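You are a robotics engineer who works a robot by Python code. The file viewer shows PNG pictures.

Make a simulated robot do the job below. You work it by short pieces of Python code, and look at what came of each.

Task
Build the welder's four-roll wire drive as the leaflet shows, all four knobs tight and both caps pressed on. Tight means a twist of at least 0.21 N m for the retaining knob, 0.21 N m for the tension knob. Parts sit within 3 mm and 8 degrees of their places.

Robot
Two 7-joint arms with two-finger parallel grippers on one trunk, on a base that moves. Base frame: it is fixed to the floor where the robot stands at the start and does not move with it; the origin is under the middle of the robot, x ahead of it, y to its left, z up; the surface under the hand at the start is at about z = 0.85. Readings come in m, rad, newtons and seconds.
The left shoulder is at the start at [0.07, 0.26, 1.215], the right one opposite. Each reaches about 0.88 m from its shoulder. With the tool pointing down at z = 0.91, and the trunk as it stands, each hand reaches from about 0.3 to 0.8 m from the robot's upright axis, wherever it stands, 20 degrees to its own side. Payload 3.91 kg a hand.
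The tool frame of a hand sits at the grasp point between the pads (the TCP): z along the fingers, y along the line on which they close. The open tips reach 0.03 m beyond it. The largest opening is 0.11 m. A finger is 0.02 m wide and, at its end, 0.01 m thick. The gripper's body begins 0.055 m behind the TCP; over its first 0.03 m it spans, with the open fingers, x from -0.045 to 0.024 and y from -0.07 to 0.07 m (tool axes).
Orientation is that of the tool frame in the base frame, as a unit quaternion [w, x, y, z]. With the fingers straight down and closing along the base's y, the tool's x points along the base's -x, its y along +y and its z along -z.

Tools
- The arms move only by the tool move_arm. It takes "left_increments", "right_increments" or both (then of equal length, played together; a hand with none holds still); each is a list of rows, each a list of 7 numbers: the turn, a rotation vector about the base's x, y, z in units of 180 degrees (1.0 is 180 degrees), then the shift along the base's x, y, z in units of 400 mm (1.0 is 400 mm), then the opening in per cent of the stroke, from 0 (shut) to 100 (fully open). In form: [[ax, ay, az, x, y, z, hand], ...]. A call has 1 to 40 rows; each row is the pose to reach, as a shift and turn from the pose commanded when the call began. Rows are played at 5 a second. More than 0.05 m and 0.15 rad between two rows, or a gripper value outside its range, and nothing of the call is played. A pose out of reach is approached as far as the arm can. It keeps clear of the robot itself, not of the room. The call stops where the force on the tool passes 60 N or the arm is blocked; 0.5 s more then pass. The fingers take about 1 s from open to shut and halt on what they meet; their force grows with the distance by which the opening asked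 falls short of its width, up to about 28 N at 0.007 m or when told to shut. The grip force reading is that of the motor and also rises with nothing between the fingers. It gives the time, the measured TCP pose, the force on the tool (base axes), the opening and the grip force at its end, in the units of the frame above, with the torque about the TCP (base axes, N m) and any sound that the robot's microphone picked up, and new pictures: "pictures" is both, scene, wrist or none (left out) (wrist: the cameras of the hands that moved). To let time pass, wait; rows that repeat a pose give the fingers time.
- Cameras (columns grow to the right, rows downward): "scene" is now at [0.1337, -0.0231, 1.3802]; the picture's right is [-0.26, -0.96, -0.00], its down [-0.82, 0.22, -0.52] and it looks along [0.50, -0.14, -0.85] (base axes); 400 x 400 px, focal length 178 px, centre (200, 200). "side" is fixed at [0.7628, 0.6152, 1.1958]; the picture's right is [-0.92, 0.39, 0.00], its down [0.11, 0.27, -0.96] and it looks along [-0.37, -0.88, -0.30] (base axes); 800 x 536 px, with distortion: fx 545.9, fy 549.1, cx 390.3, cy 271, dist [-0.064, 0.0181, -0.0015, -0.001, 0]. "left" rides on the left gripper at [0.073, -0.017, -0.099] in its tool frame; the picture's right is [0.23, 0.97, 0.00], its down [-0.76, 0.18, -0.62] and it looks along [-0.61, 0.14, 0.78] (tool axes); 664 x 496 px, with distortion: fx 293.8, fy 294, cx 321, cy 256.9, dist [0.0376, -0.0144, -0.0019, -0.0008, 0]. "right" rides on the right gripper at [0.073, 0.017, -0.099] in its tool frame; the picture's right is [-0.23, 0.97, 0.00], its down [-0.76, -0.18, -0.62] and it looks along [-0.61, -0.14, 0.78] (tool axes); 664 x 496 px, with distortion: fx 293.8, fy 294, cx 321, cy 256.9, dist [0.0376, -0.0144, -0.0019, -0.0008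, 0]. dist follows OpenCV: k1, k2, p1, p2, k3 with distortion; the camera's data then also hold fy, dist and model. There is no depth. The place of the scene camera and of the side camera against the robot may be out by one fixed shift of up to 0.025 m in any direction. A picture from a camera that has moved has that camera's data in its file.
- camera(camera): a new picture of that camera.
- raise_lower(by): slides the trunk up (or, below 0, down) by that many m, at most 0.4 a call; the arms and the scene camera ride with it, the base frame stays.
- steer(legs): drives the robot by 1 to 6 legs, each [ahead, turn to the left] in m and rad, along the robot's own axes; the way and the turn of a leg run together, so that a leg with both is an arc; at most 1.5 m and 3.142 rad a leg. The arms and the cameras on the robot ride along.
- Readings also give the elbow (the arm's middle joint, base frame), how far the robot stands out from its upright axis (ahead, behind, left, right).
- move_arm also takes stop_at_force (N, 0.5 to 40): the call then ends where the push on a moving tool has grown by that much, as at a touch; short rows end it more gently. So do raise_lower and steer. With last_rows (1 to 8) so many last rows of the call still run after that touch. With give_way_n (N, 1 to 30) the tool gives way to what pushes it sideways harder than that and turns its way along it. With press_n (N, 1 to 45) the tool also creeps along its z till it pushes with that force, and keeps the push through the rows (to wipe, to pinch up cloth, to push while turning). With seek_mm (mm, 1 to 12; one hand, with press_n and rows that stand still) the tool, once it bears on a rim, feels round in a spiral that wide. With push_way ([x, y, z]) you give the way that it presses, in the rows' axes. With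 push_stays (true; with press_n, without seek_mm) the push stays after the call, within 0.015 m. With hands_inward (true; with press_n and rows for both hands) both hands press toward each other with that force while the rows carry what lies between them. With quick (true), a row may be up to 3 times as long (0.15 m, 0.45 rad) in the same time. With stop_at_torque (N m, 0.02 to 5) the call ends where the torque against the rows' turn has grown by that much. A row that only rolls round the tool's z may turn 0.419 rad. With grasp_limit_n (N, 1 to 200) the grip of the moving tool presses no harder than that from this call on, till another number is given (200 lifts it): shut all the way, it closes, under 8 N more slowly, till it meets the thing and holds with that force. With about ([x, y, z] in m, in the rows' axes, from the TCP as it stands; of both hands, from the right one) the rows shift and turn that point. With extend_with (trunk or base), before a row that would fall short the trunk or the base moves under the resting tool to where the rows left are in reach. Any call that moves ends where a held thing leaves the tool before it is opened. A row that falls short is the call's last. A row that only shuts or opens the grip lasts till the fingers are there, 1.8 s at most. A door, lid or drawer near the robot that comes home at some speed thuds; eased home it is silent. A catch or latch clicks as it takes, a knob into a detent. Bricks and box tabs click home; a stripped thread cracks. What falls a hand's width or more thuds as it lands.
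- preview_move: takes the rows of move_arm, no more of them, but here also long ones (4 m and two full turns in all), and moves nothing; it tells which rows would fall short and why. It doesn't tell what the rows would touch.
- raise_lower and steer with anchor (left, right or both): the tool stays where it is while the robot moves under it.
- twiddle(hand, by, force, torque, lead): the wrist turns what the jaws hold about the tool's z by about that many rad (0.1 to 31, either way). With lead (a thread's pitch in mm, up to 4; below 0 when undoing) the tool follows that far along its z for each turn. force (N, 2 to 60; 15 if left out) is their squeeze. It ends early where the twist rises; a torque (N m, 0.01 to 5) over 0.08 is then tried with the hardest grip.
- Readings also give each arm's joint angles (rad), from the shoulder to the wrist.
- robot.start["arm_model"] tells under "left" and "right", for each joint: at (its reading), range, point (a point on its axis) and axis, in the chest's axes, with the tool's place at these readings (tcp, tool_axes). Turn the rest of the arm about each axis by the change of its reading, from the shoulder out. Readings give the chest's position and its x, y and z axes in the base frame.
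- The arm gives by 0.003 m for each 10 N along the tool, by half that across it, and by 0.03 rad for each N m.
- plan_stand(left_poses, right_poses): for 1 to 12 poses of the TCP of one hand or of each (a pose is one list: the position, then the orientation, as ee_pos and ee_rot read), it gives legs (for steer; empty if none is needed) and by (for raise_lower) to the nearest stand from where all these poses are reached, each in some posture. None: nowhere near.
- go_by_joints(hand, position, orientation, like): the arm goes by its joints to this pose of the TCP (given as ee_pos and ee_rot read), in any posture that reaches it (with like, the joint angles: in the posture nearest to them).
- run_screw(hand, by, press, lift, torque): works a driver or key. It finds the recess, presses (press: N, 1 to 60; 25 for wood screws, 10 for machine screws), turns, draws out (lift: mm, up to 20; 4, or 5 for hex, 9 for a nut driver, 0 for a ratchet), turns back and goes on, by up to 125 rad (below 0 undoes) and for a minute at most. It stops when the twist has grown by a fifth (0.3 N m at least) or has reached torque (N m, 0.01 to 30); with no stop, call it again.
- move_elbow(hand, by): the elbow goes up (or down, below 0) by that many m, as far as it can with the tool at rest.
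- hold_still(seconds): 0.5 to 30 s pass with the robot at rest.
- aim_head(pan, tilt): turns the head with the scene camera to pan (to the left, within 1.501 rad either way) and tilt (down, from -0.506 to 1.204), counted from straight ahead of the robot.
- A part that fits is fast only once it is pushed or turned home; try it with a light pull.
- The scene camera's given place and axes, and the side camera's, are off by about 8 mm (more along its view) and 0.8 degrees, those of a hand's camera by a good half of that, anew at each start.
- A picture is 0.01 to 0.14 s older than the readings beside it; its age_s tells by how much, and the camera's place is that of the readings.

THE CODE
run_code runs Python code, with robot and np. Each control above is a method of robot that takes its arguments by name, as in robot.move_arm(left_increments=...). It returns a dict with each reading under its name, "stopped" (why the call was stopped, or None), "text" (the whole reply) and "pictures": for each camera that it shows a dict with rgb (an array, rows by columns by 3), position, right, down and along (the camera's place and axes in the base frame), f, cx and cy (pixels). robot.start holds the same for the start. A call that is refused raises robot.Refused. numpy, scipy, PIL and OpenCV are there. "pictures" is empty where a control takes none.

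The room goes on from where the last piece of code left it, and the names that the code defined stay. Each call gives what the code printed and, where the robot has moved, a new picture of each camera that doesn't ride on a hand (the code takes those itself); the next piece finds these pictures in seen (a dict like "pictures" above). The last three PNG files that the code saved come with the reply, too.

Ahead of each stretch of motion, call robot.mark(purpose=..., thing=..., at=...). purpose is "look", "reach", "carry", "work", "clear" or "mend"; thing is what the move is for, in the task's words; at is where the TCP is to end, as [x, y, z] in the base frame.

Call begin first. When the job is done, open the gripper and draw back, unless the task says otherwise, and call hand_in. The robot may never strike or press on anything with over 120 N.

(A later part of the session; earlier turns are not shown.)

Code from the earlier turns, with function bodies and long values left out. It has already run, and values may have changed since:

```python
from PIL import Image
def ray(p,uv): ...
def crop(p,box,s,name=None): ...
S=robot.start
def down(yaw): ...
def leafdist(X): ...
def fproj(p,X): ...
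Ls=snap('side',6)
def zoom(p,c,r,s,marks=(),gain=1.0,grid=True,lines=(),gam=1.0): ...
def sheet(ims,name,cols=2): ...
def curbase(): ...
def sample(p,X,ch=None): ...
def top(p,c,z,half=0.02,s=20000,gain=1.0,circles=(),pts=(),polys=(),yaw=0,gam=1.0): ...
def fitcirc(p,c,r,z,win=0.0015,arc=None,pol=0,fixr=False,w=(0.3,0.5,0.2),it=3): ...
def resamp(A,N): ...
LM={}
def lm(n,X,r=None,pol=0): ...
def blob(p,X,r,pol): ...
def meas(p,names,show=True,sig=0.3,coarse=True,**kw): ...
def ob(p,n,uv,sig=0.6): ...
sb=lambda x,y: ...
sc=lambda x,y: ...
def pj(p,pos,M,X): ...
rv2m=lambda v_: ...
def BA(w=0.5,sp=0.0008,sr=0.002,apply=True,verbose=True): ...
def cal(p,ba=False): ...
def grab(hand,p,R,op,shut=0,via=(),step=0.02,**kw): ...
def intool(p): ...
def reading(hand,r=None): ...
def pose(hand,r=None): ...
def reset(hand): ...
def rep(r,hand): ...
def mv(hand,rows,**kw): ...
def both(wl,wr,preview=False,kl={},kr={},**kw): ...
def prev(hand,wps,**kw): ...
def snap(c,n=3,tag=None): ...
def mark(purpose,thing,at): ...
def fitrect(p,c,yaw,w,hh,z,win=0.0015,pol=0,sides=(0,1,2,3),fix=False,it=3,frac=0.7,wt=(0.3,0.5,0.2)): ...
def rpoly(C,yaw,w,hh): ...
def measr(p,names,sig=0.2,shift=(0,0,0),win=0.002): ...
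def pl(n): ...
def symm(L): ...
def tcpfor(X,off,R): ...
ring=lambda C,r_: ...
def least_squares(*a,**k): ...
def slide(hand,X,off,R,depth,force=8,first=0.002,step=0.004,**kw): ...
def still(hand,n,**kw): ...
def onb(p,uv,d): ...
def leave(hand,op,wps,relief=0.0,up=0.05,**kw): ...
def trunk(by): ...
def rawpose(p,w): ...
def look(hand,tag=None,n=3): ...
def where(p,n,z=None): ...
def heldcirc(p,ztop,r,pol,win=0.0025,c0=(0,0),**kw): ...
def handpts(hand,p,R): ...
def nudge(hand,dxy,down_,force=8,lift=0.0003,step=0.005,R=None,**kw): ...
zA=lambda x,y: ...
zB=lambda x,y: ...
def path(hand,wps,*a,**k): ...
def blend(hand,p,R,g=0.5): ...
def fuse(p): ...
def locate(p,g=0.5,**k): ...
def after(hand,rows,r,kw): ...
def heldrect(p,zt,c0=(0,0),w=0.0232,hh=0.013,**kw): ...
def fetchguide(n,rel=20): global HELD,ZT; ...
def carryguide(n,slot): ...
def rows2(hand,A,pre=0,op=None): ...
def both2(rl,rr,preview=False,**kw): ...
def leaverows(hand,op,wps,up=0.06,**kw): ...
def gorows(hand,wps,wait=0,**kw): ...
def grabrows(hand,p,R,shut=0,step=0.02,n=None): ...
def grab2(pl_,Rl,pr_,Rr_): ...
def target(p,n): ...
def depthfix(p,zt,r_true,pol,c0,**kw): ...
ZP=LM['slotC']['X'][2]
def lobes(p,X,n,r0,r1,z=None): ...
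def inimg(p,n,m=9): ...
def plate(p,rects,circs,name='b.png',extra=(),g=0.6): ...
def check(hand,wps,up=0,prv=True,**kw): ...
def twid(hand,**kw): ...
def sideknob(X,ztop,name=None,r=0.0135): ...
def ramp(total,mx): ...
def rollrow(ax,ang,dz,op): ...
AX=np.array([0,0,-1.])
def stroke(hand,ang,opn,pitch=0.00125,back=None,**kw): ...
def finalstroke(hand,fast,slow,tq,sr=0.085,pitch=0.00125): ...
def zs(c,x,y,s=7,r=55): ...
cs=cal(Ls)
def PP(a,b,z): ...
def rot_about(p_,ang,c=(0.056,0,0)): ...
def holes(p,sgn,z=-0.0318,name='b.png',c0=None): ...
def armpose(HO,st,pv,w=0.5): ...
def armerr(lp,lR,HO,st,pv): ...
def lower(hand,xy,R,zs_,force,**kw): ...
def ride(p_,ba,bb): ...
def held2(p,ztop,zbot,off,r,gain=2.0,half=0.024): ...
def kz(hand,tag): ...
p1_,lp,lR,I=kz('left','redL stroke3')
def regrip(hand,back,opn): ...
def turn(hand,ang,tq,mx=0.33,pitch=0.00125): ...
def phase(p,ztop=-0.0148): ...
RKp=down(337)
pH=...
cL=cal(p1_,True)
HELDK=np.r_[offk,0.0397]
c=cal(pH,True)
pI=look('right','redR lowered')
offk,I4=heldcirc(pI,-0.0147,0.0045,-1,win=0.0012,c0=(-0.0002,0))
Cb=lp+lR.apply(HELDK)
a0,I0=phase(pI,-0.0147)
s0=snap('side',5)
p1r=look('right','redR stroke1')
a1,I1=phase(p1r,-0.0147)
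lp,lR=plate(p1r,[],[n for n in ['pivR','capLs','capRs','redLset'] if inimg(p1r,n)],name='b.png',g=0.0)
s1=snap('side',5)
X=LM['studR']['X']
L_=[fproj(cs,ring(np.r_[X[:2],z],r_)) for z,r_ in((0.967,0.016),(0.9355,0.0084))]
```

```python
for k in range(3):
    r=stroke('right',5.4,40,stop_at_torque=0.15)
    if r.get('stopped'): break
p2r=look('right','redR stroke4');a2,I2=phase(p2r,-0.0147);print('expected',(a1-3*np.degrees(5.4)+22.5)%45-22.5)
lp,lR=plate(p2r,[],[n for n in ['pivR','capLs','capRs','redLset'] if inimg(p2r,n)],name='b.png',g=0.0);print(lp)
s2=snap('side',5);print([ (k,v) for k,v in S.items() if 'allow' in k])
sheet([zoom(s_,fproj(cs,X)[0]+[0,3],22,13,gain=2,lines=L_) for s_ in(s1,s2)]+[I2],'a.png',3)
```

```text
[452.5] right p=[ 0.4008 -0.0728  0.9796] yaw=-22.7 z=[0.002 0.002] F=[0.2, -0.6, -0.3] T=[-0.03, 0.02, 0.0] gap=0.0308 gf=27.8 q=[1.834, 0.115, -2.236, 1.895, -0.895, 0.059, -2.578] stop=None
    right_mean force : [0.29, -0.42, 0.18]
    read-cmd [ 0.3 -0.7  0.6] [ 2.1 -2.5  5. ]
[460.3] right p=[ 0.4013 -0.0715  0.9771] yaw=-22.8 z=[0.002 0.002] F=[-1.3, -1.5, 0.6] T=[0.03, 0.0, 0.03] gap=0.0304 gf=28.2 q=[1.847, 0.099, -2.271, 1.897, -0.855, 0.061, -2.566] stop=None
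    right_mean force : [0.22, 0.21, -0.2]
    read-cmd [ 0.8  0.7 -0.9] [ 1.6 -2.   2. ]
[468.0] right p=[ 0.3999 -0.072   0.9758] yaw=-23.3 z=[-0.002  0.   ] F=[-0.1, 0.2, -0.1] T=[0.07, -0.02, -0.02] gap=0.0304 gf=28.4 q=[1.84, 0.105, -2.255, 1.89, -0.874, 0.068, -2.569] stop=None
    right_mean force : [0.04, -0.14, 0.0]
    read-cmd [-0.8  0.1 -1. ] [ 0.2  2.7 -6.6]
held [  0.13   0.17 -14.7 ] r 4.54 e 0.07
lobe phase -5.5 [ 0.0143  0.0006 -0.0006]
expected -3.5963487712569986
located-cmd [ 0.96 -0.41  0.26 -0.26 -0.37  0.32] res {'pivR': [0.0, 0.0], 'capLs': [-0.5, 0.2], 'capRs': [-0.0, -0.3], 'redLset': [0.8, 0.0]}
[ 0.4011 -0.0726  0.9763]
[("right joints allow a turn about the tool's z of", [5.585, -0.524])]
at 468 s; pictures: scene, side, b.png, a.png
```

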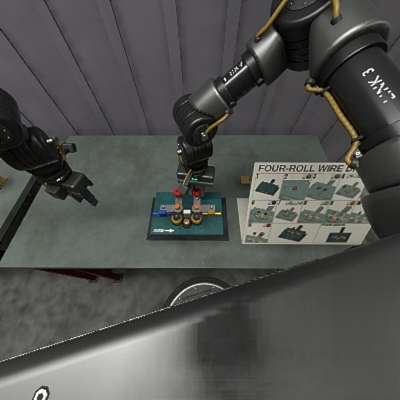

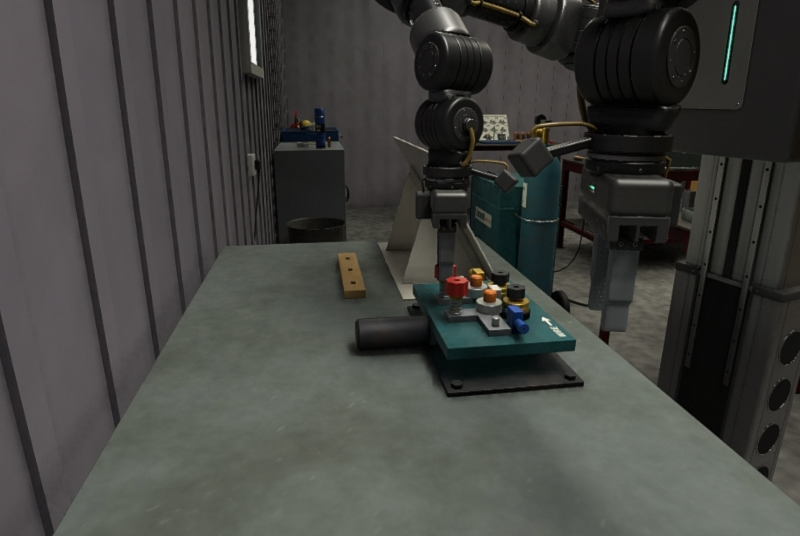

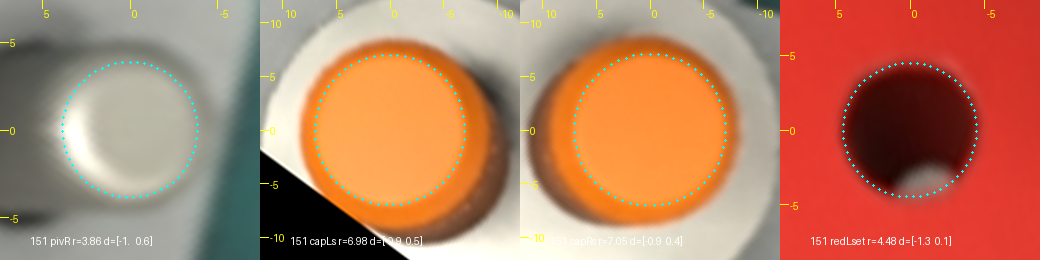

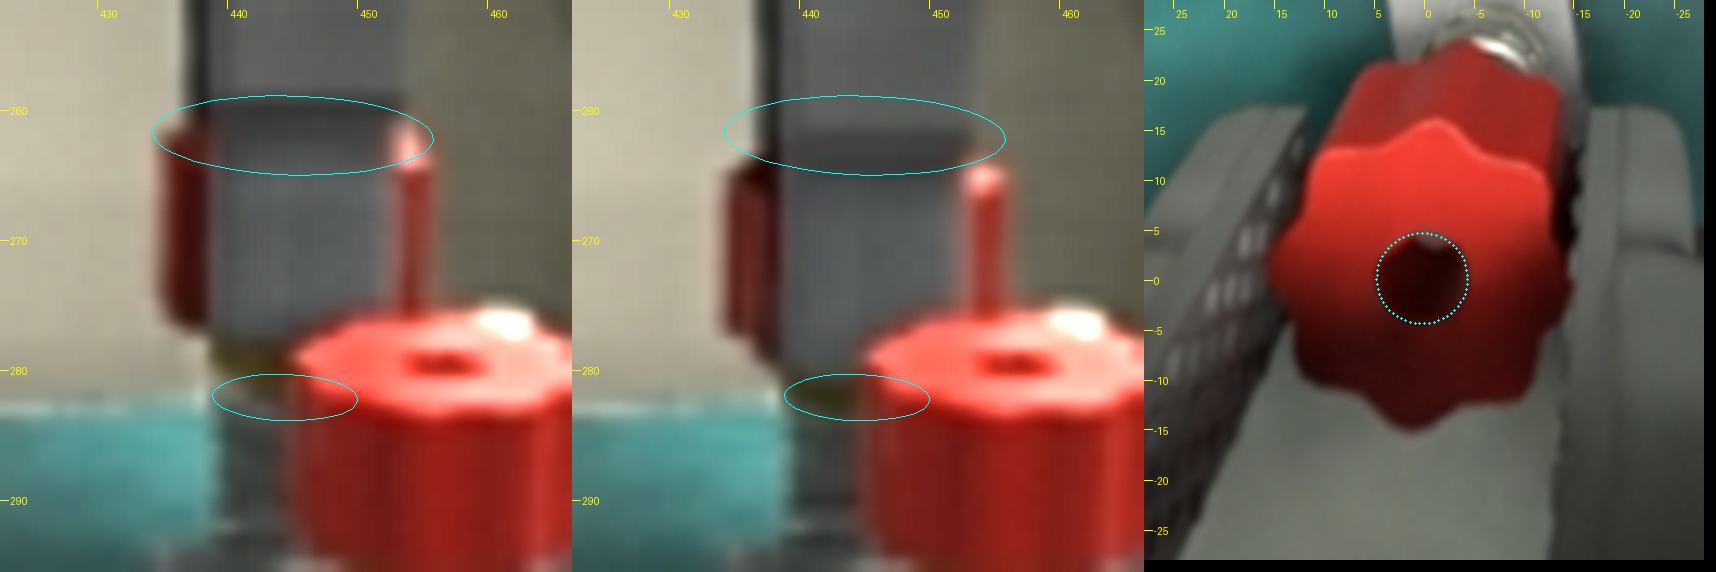

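```python
r=finalstroke('right',3.55,1.85,0.36,sr=0.068)
p3r=look('right','redR stroke5');a3,I3=phase(p3r,-0.0147);I3.save('a.png')
```

```text
[476.6] right p=[ 0.401  -0.0713  0.975 ] yaw=63.9 z=[ 0.001 -0.002] F=[-1.6, -0.4, -0.7] T=[0.07, -0.02, -0.19] gap=0.0303 gf=28.4 q=[1.602, 0.22, -1.901, 1.841, -1.251, -0.054, 2.086] stop=stopped in row 32 (right hand): the torque grew by the amount asked; the commanded pose is now the measured one
    stopped in row 32 (right hand) : the torque grew by the amount asked; the commanded pose is now the measured one
    (cmd reset; read-cmd [ 0.5  0.8 -0.6] )
turned 4.655 of 5.39
held [ -0.09  -0.03 -14.7 ] r 4.47 e 0.05
lobe phase -2.3 [ 0.0148  0.0009 -0.0003]
at 477 s; pictures: scene, side, a.png
```

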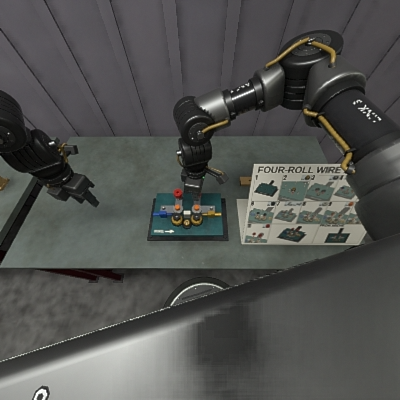

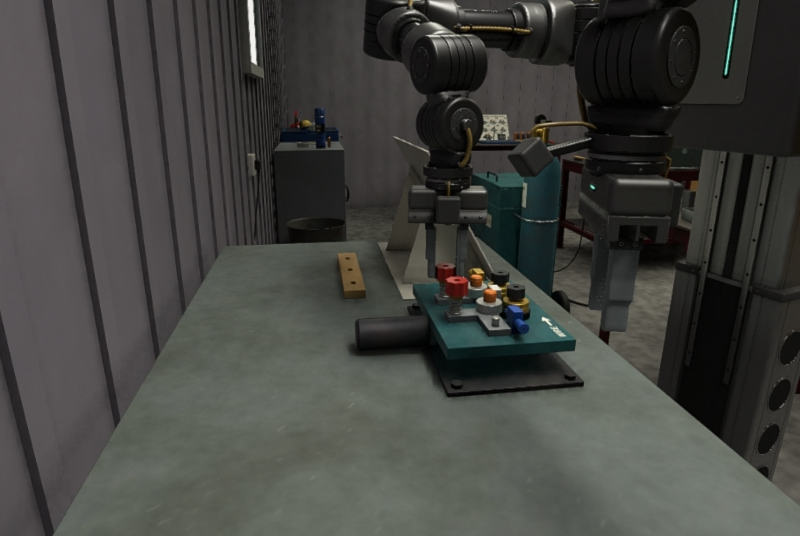

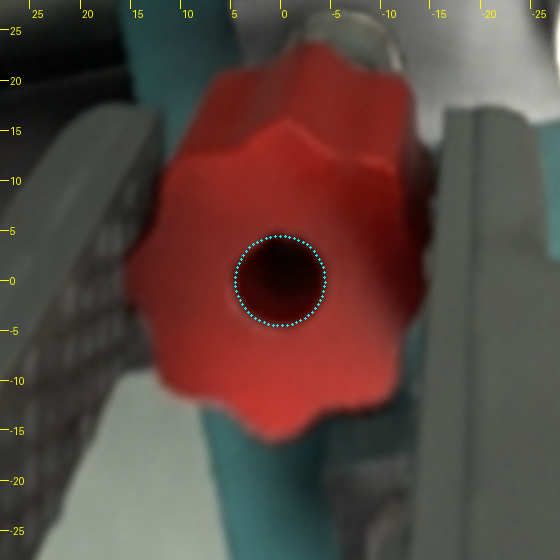

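```python
r=mv('right',[rollrow(AX,a,0,0) for a in (0.015,0.03,0.045)])
```

```text
[477.5] right p=[ 0.401  -0.0713  0.975 ] yaw=62.3 z=[0. 0.] F=[0.5, 1.1, 0.2] T=[0.01, 0.02, 0.35] gap=0.0303 gf=28.3 q=[1.655, 0.208, -1.96, 1.859, -1.192, -0.023, 2.138] stop=None
    read-cmd [ 0.5  0.6 -0.2] [ 2.   0.4 16.9]
at 477 s; pictures: scene, side
```

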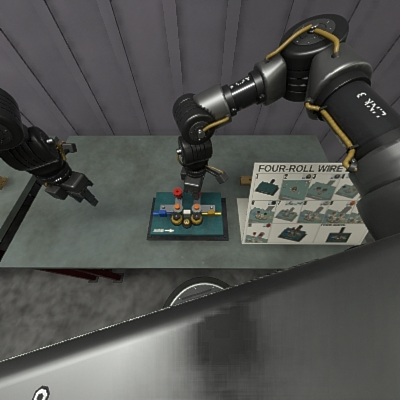

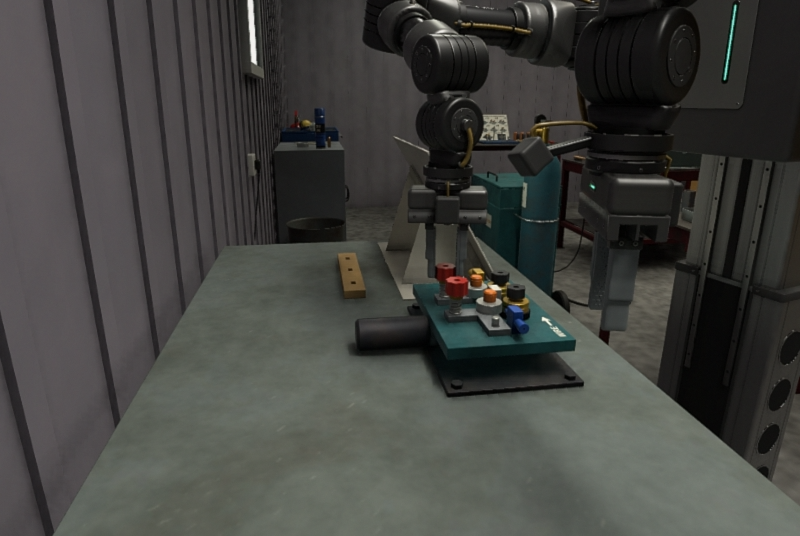

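```python
PR_=np.array([0.54,-0.15,1.07])
wr=[(np.array([0.45,-0.085,1.045]),down(78),None),(PR_,down(110),None)]
if check('right',wr,up=0.04,rnd=0.02):
    mark('clear','right tension knob',PR_)
    r=leave('right',40,wr,up=0.04,rnd=0.02)
    sd=snap('side',8);sc=snap('scene',8)
    zoom(sd,(482,305),62,11,gain=1.7,grid=False).save('a.png')
    sheet([zoom(sc,(187,212),48,9,gain=1.4,grid=False),zoom(sc,(305,205),62,7,gain=1.3,grid=False)],'b.png',2)
    sheet([Image.fromarray(look('left')['rgb']),Image.fromarray(look('right')['rgb'])],'c.png',2)
```

```text
rows 10 leaflet 0.066 arm 0.179 wall 0.221 | every row is in reach
[480.4] right p=[ 0.5414 -0.1513  1.0701] yaw=110.2 z=[-0.008  0.003] F=[-0.3, 0.9, 0.4] T=[0.0, 0.0, -0.02] gap=0.0401 gf=0.0 q=[1.874, 0.264, -2.105, 1.408, -1.168, 0.368, 0.812] stop=None
    read-cmd [ 1.4 -1.3  0.1] [3.  7.7 3.6]
at 480 s; pictures: scene, side, a.png, b.png, c.png
```

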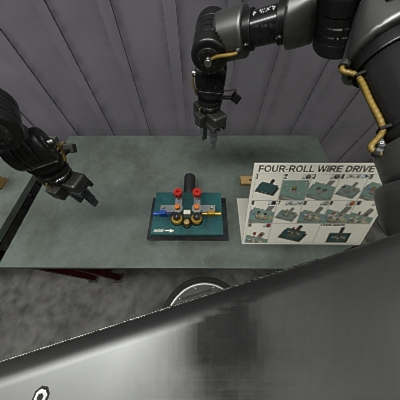

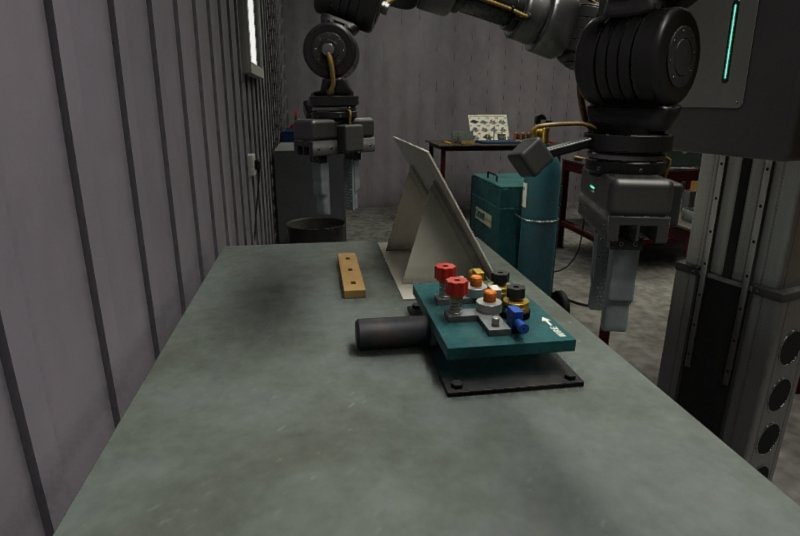

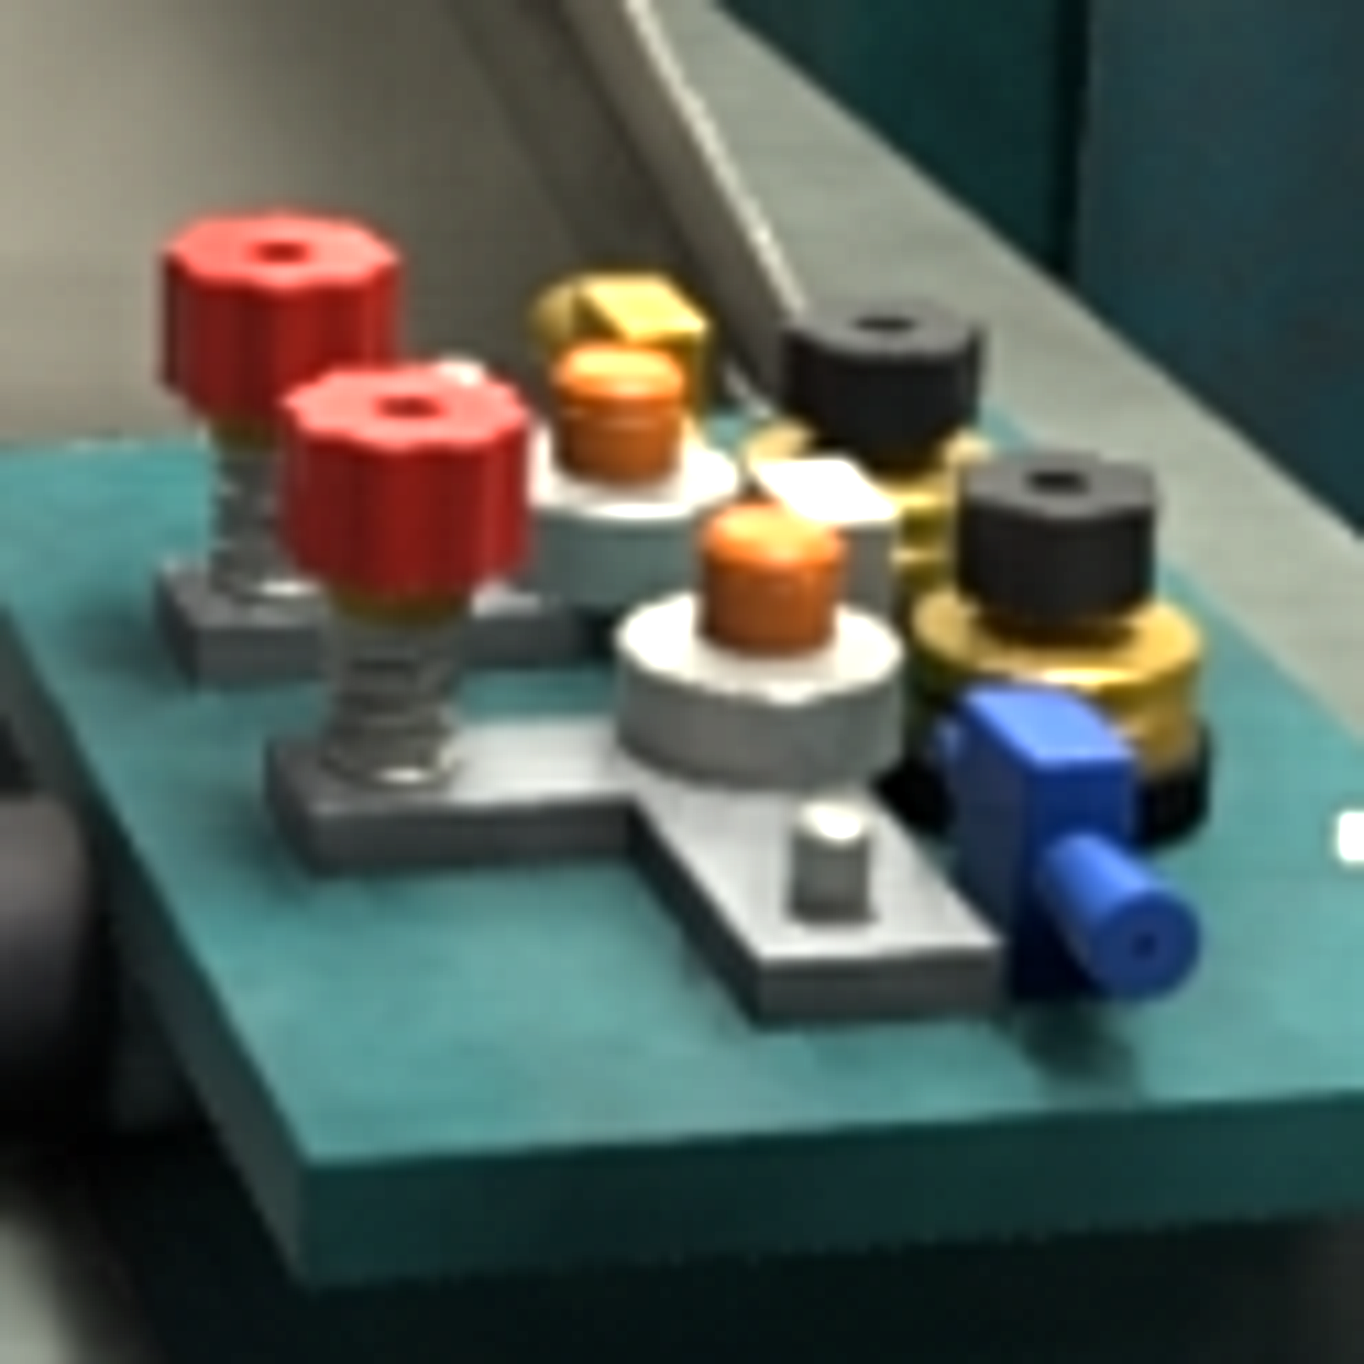

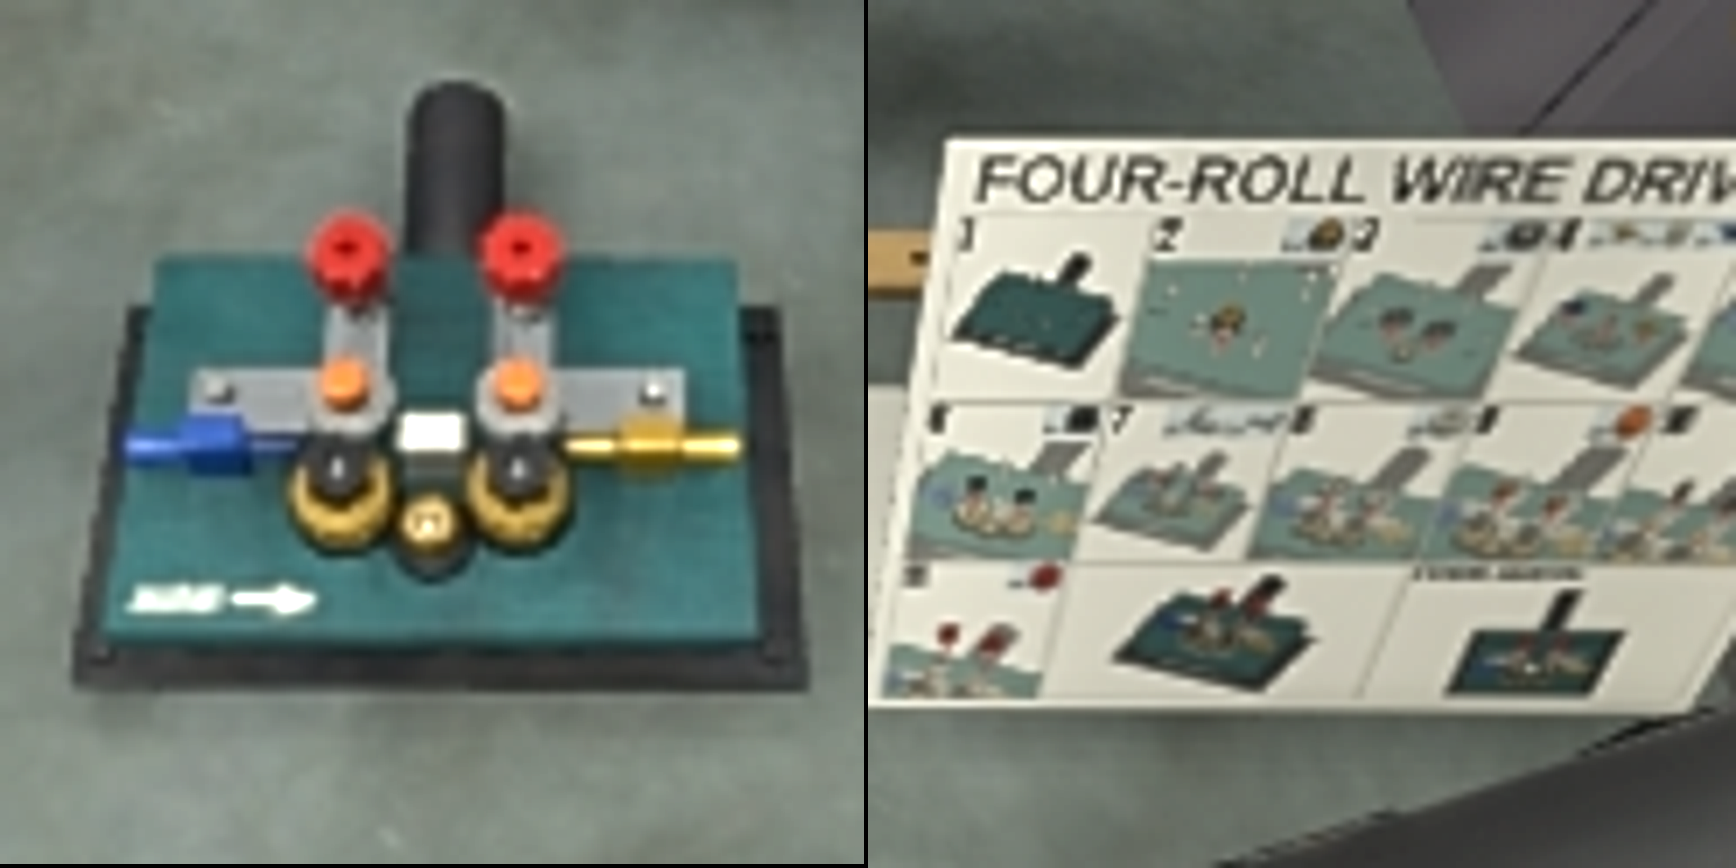

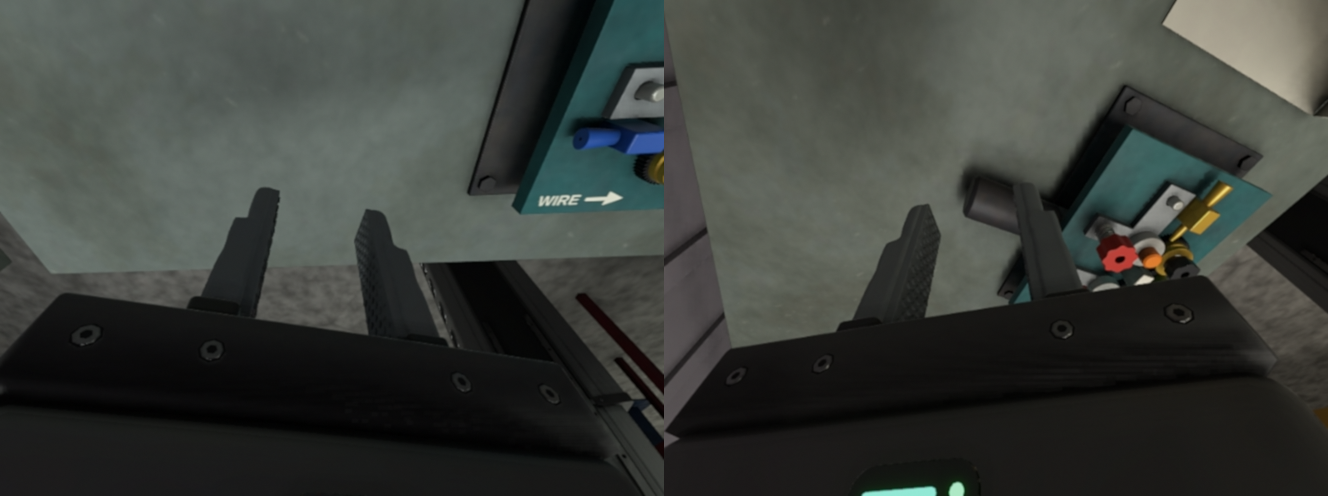

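```python
def zat(X,uv):
    o,d=ray(cs,np.array(uv,float));t=((np.array(X[:2])-o[:2])@d[:2])/(d[:2]@d[:2]);P=o+d*t;return round((P[2]-ZP)*1000,1),round(np.linalg.norm(P[:2]-X[:2])*1000,1)
f=lambda x,y:(420+x/11-0.5,243+y/11-0.5)
for n,X,uv in(('red R',LM['studR']['X'],f(283,250)),('red L',LM['studL']['X'],f(408,406)),('cap R',LM['capRs']['X'],f(619,366)),('cap L',LM['capLs']['X'],f(772,528)),('black R',PP(34,-19,0),f(883,324)),('black L',PP(-34,-19,0),f(1057,481))):
    print(n,'top above plate, side offset (mm):',zat(X,uv))
sheet([crop(Ls,(300,120,620,420),3),crop(sd,(300,120,620,420),3)],'a.png',2)
```

```text
red R top above plate, side offset (mm): (np.float64(57.9), np.float64(0.5))
red L top above plate, side offset (mm): (np.float64(58.0), np.float64(0.3))
cap R top above plate, side offset (mm): (np.float64(39.3), np.float64(0.1))
cap L top above plate, side offset (mm): (np.float64(39.6), np.float64(0.5))
black R top above plate, side offset (mm): (np.float64(43.6), np.float64(0.2))
black L top above plate, side offset (mm): (np.float64(43.9), np.float64(0.1))
at 480 s; pictures: a.png
```

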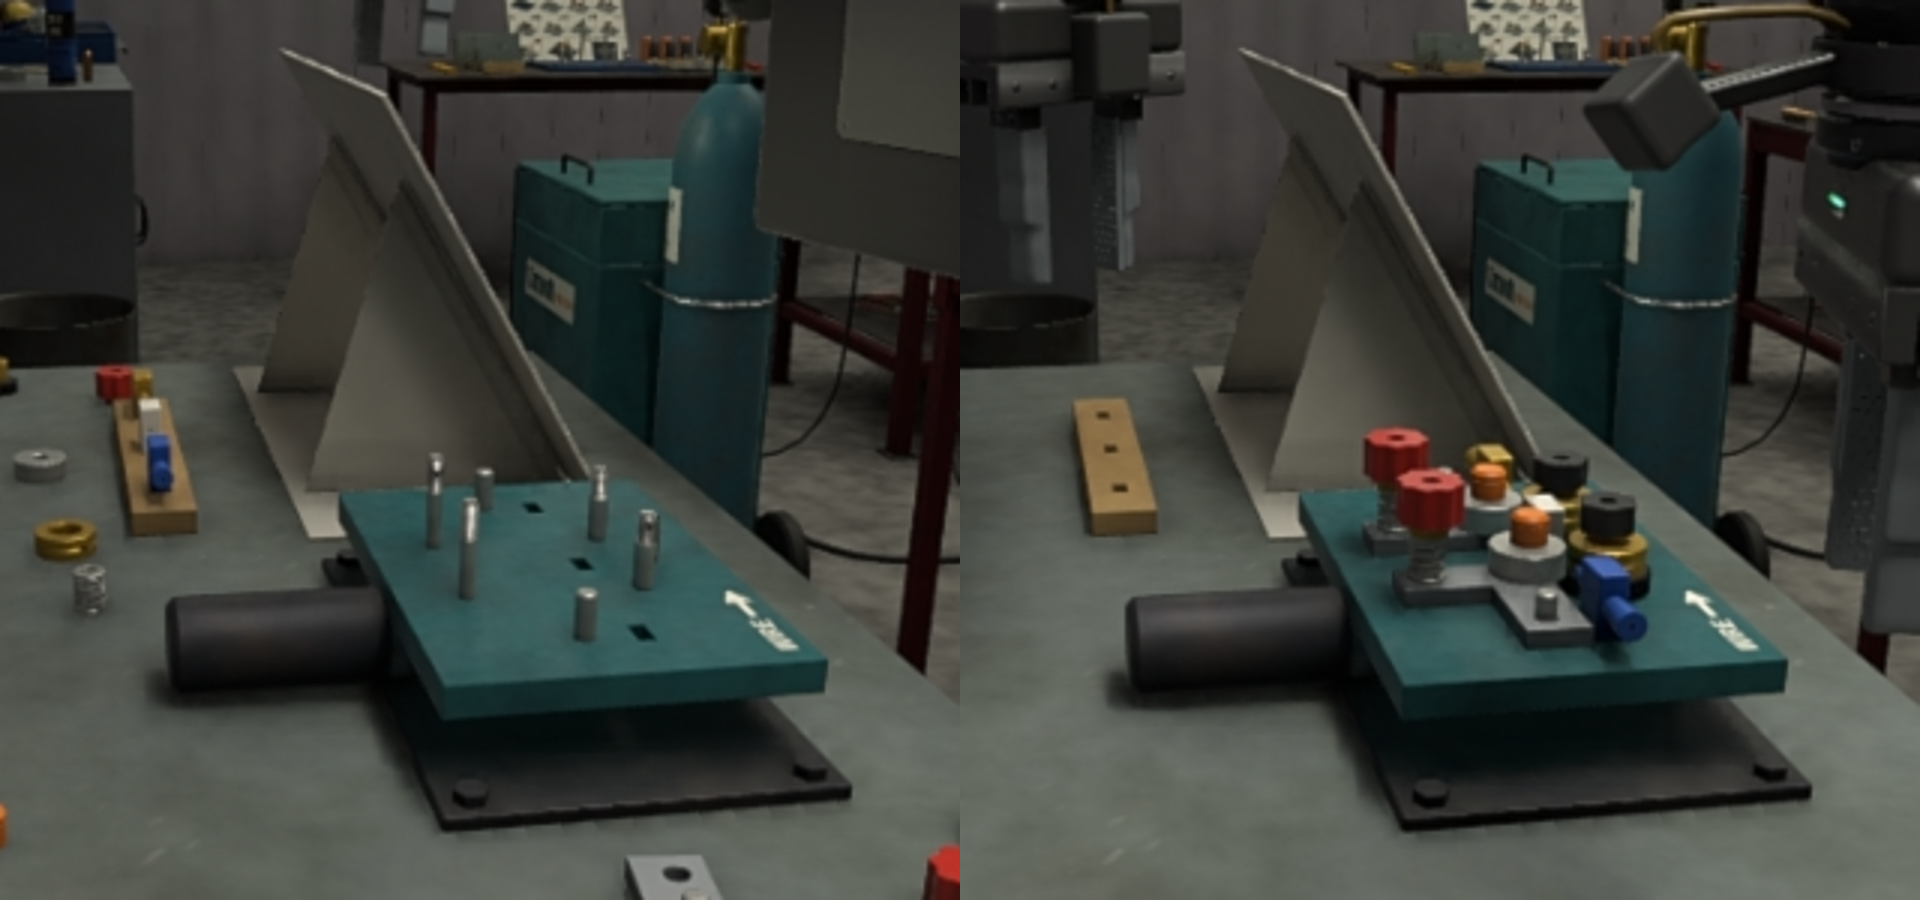

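Request:
hand_in()

```text
Handed in.
```

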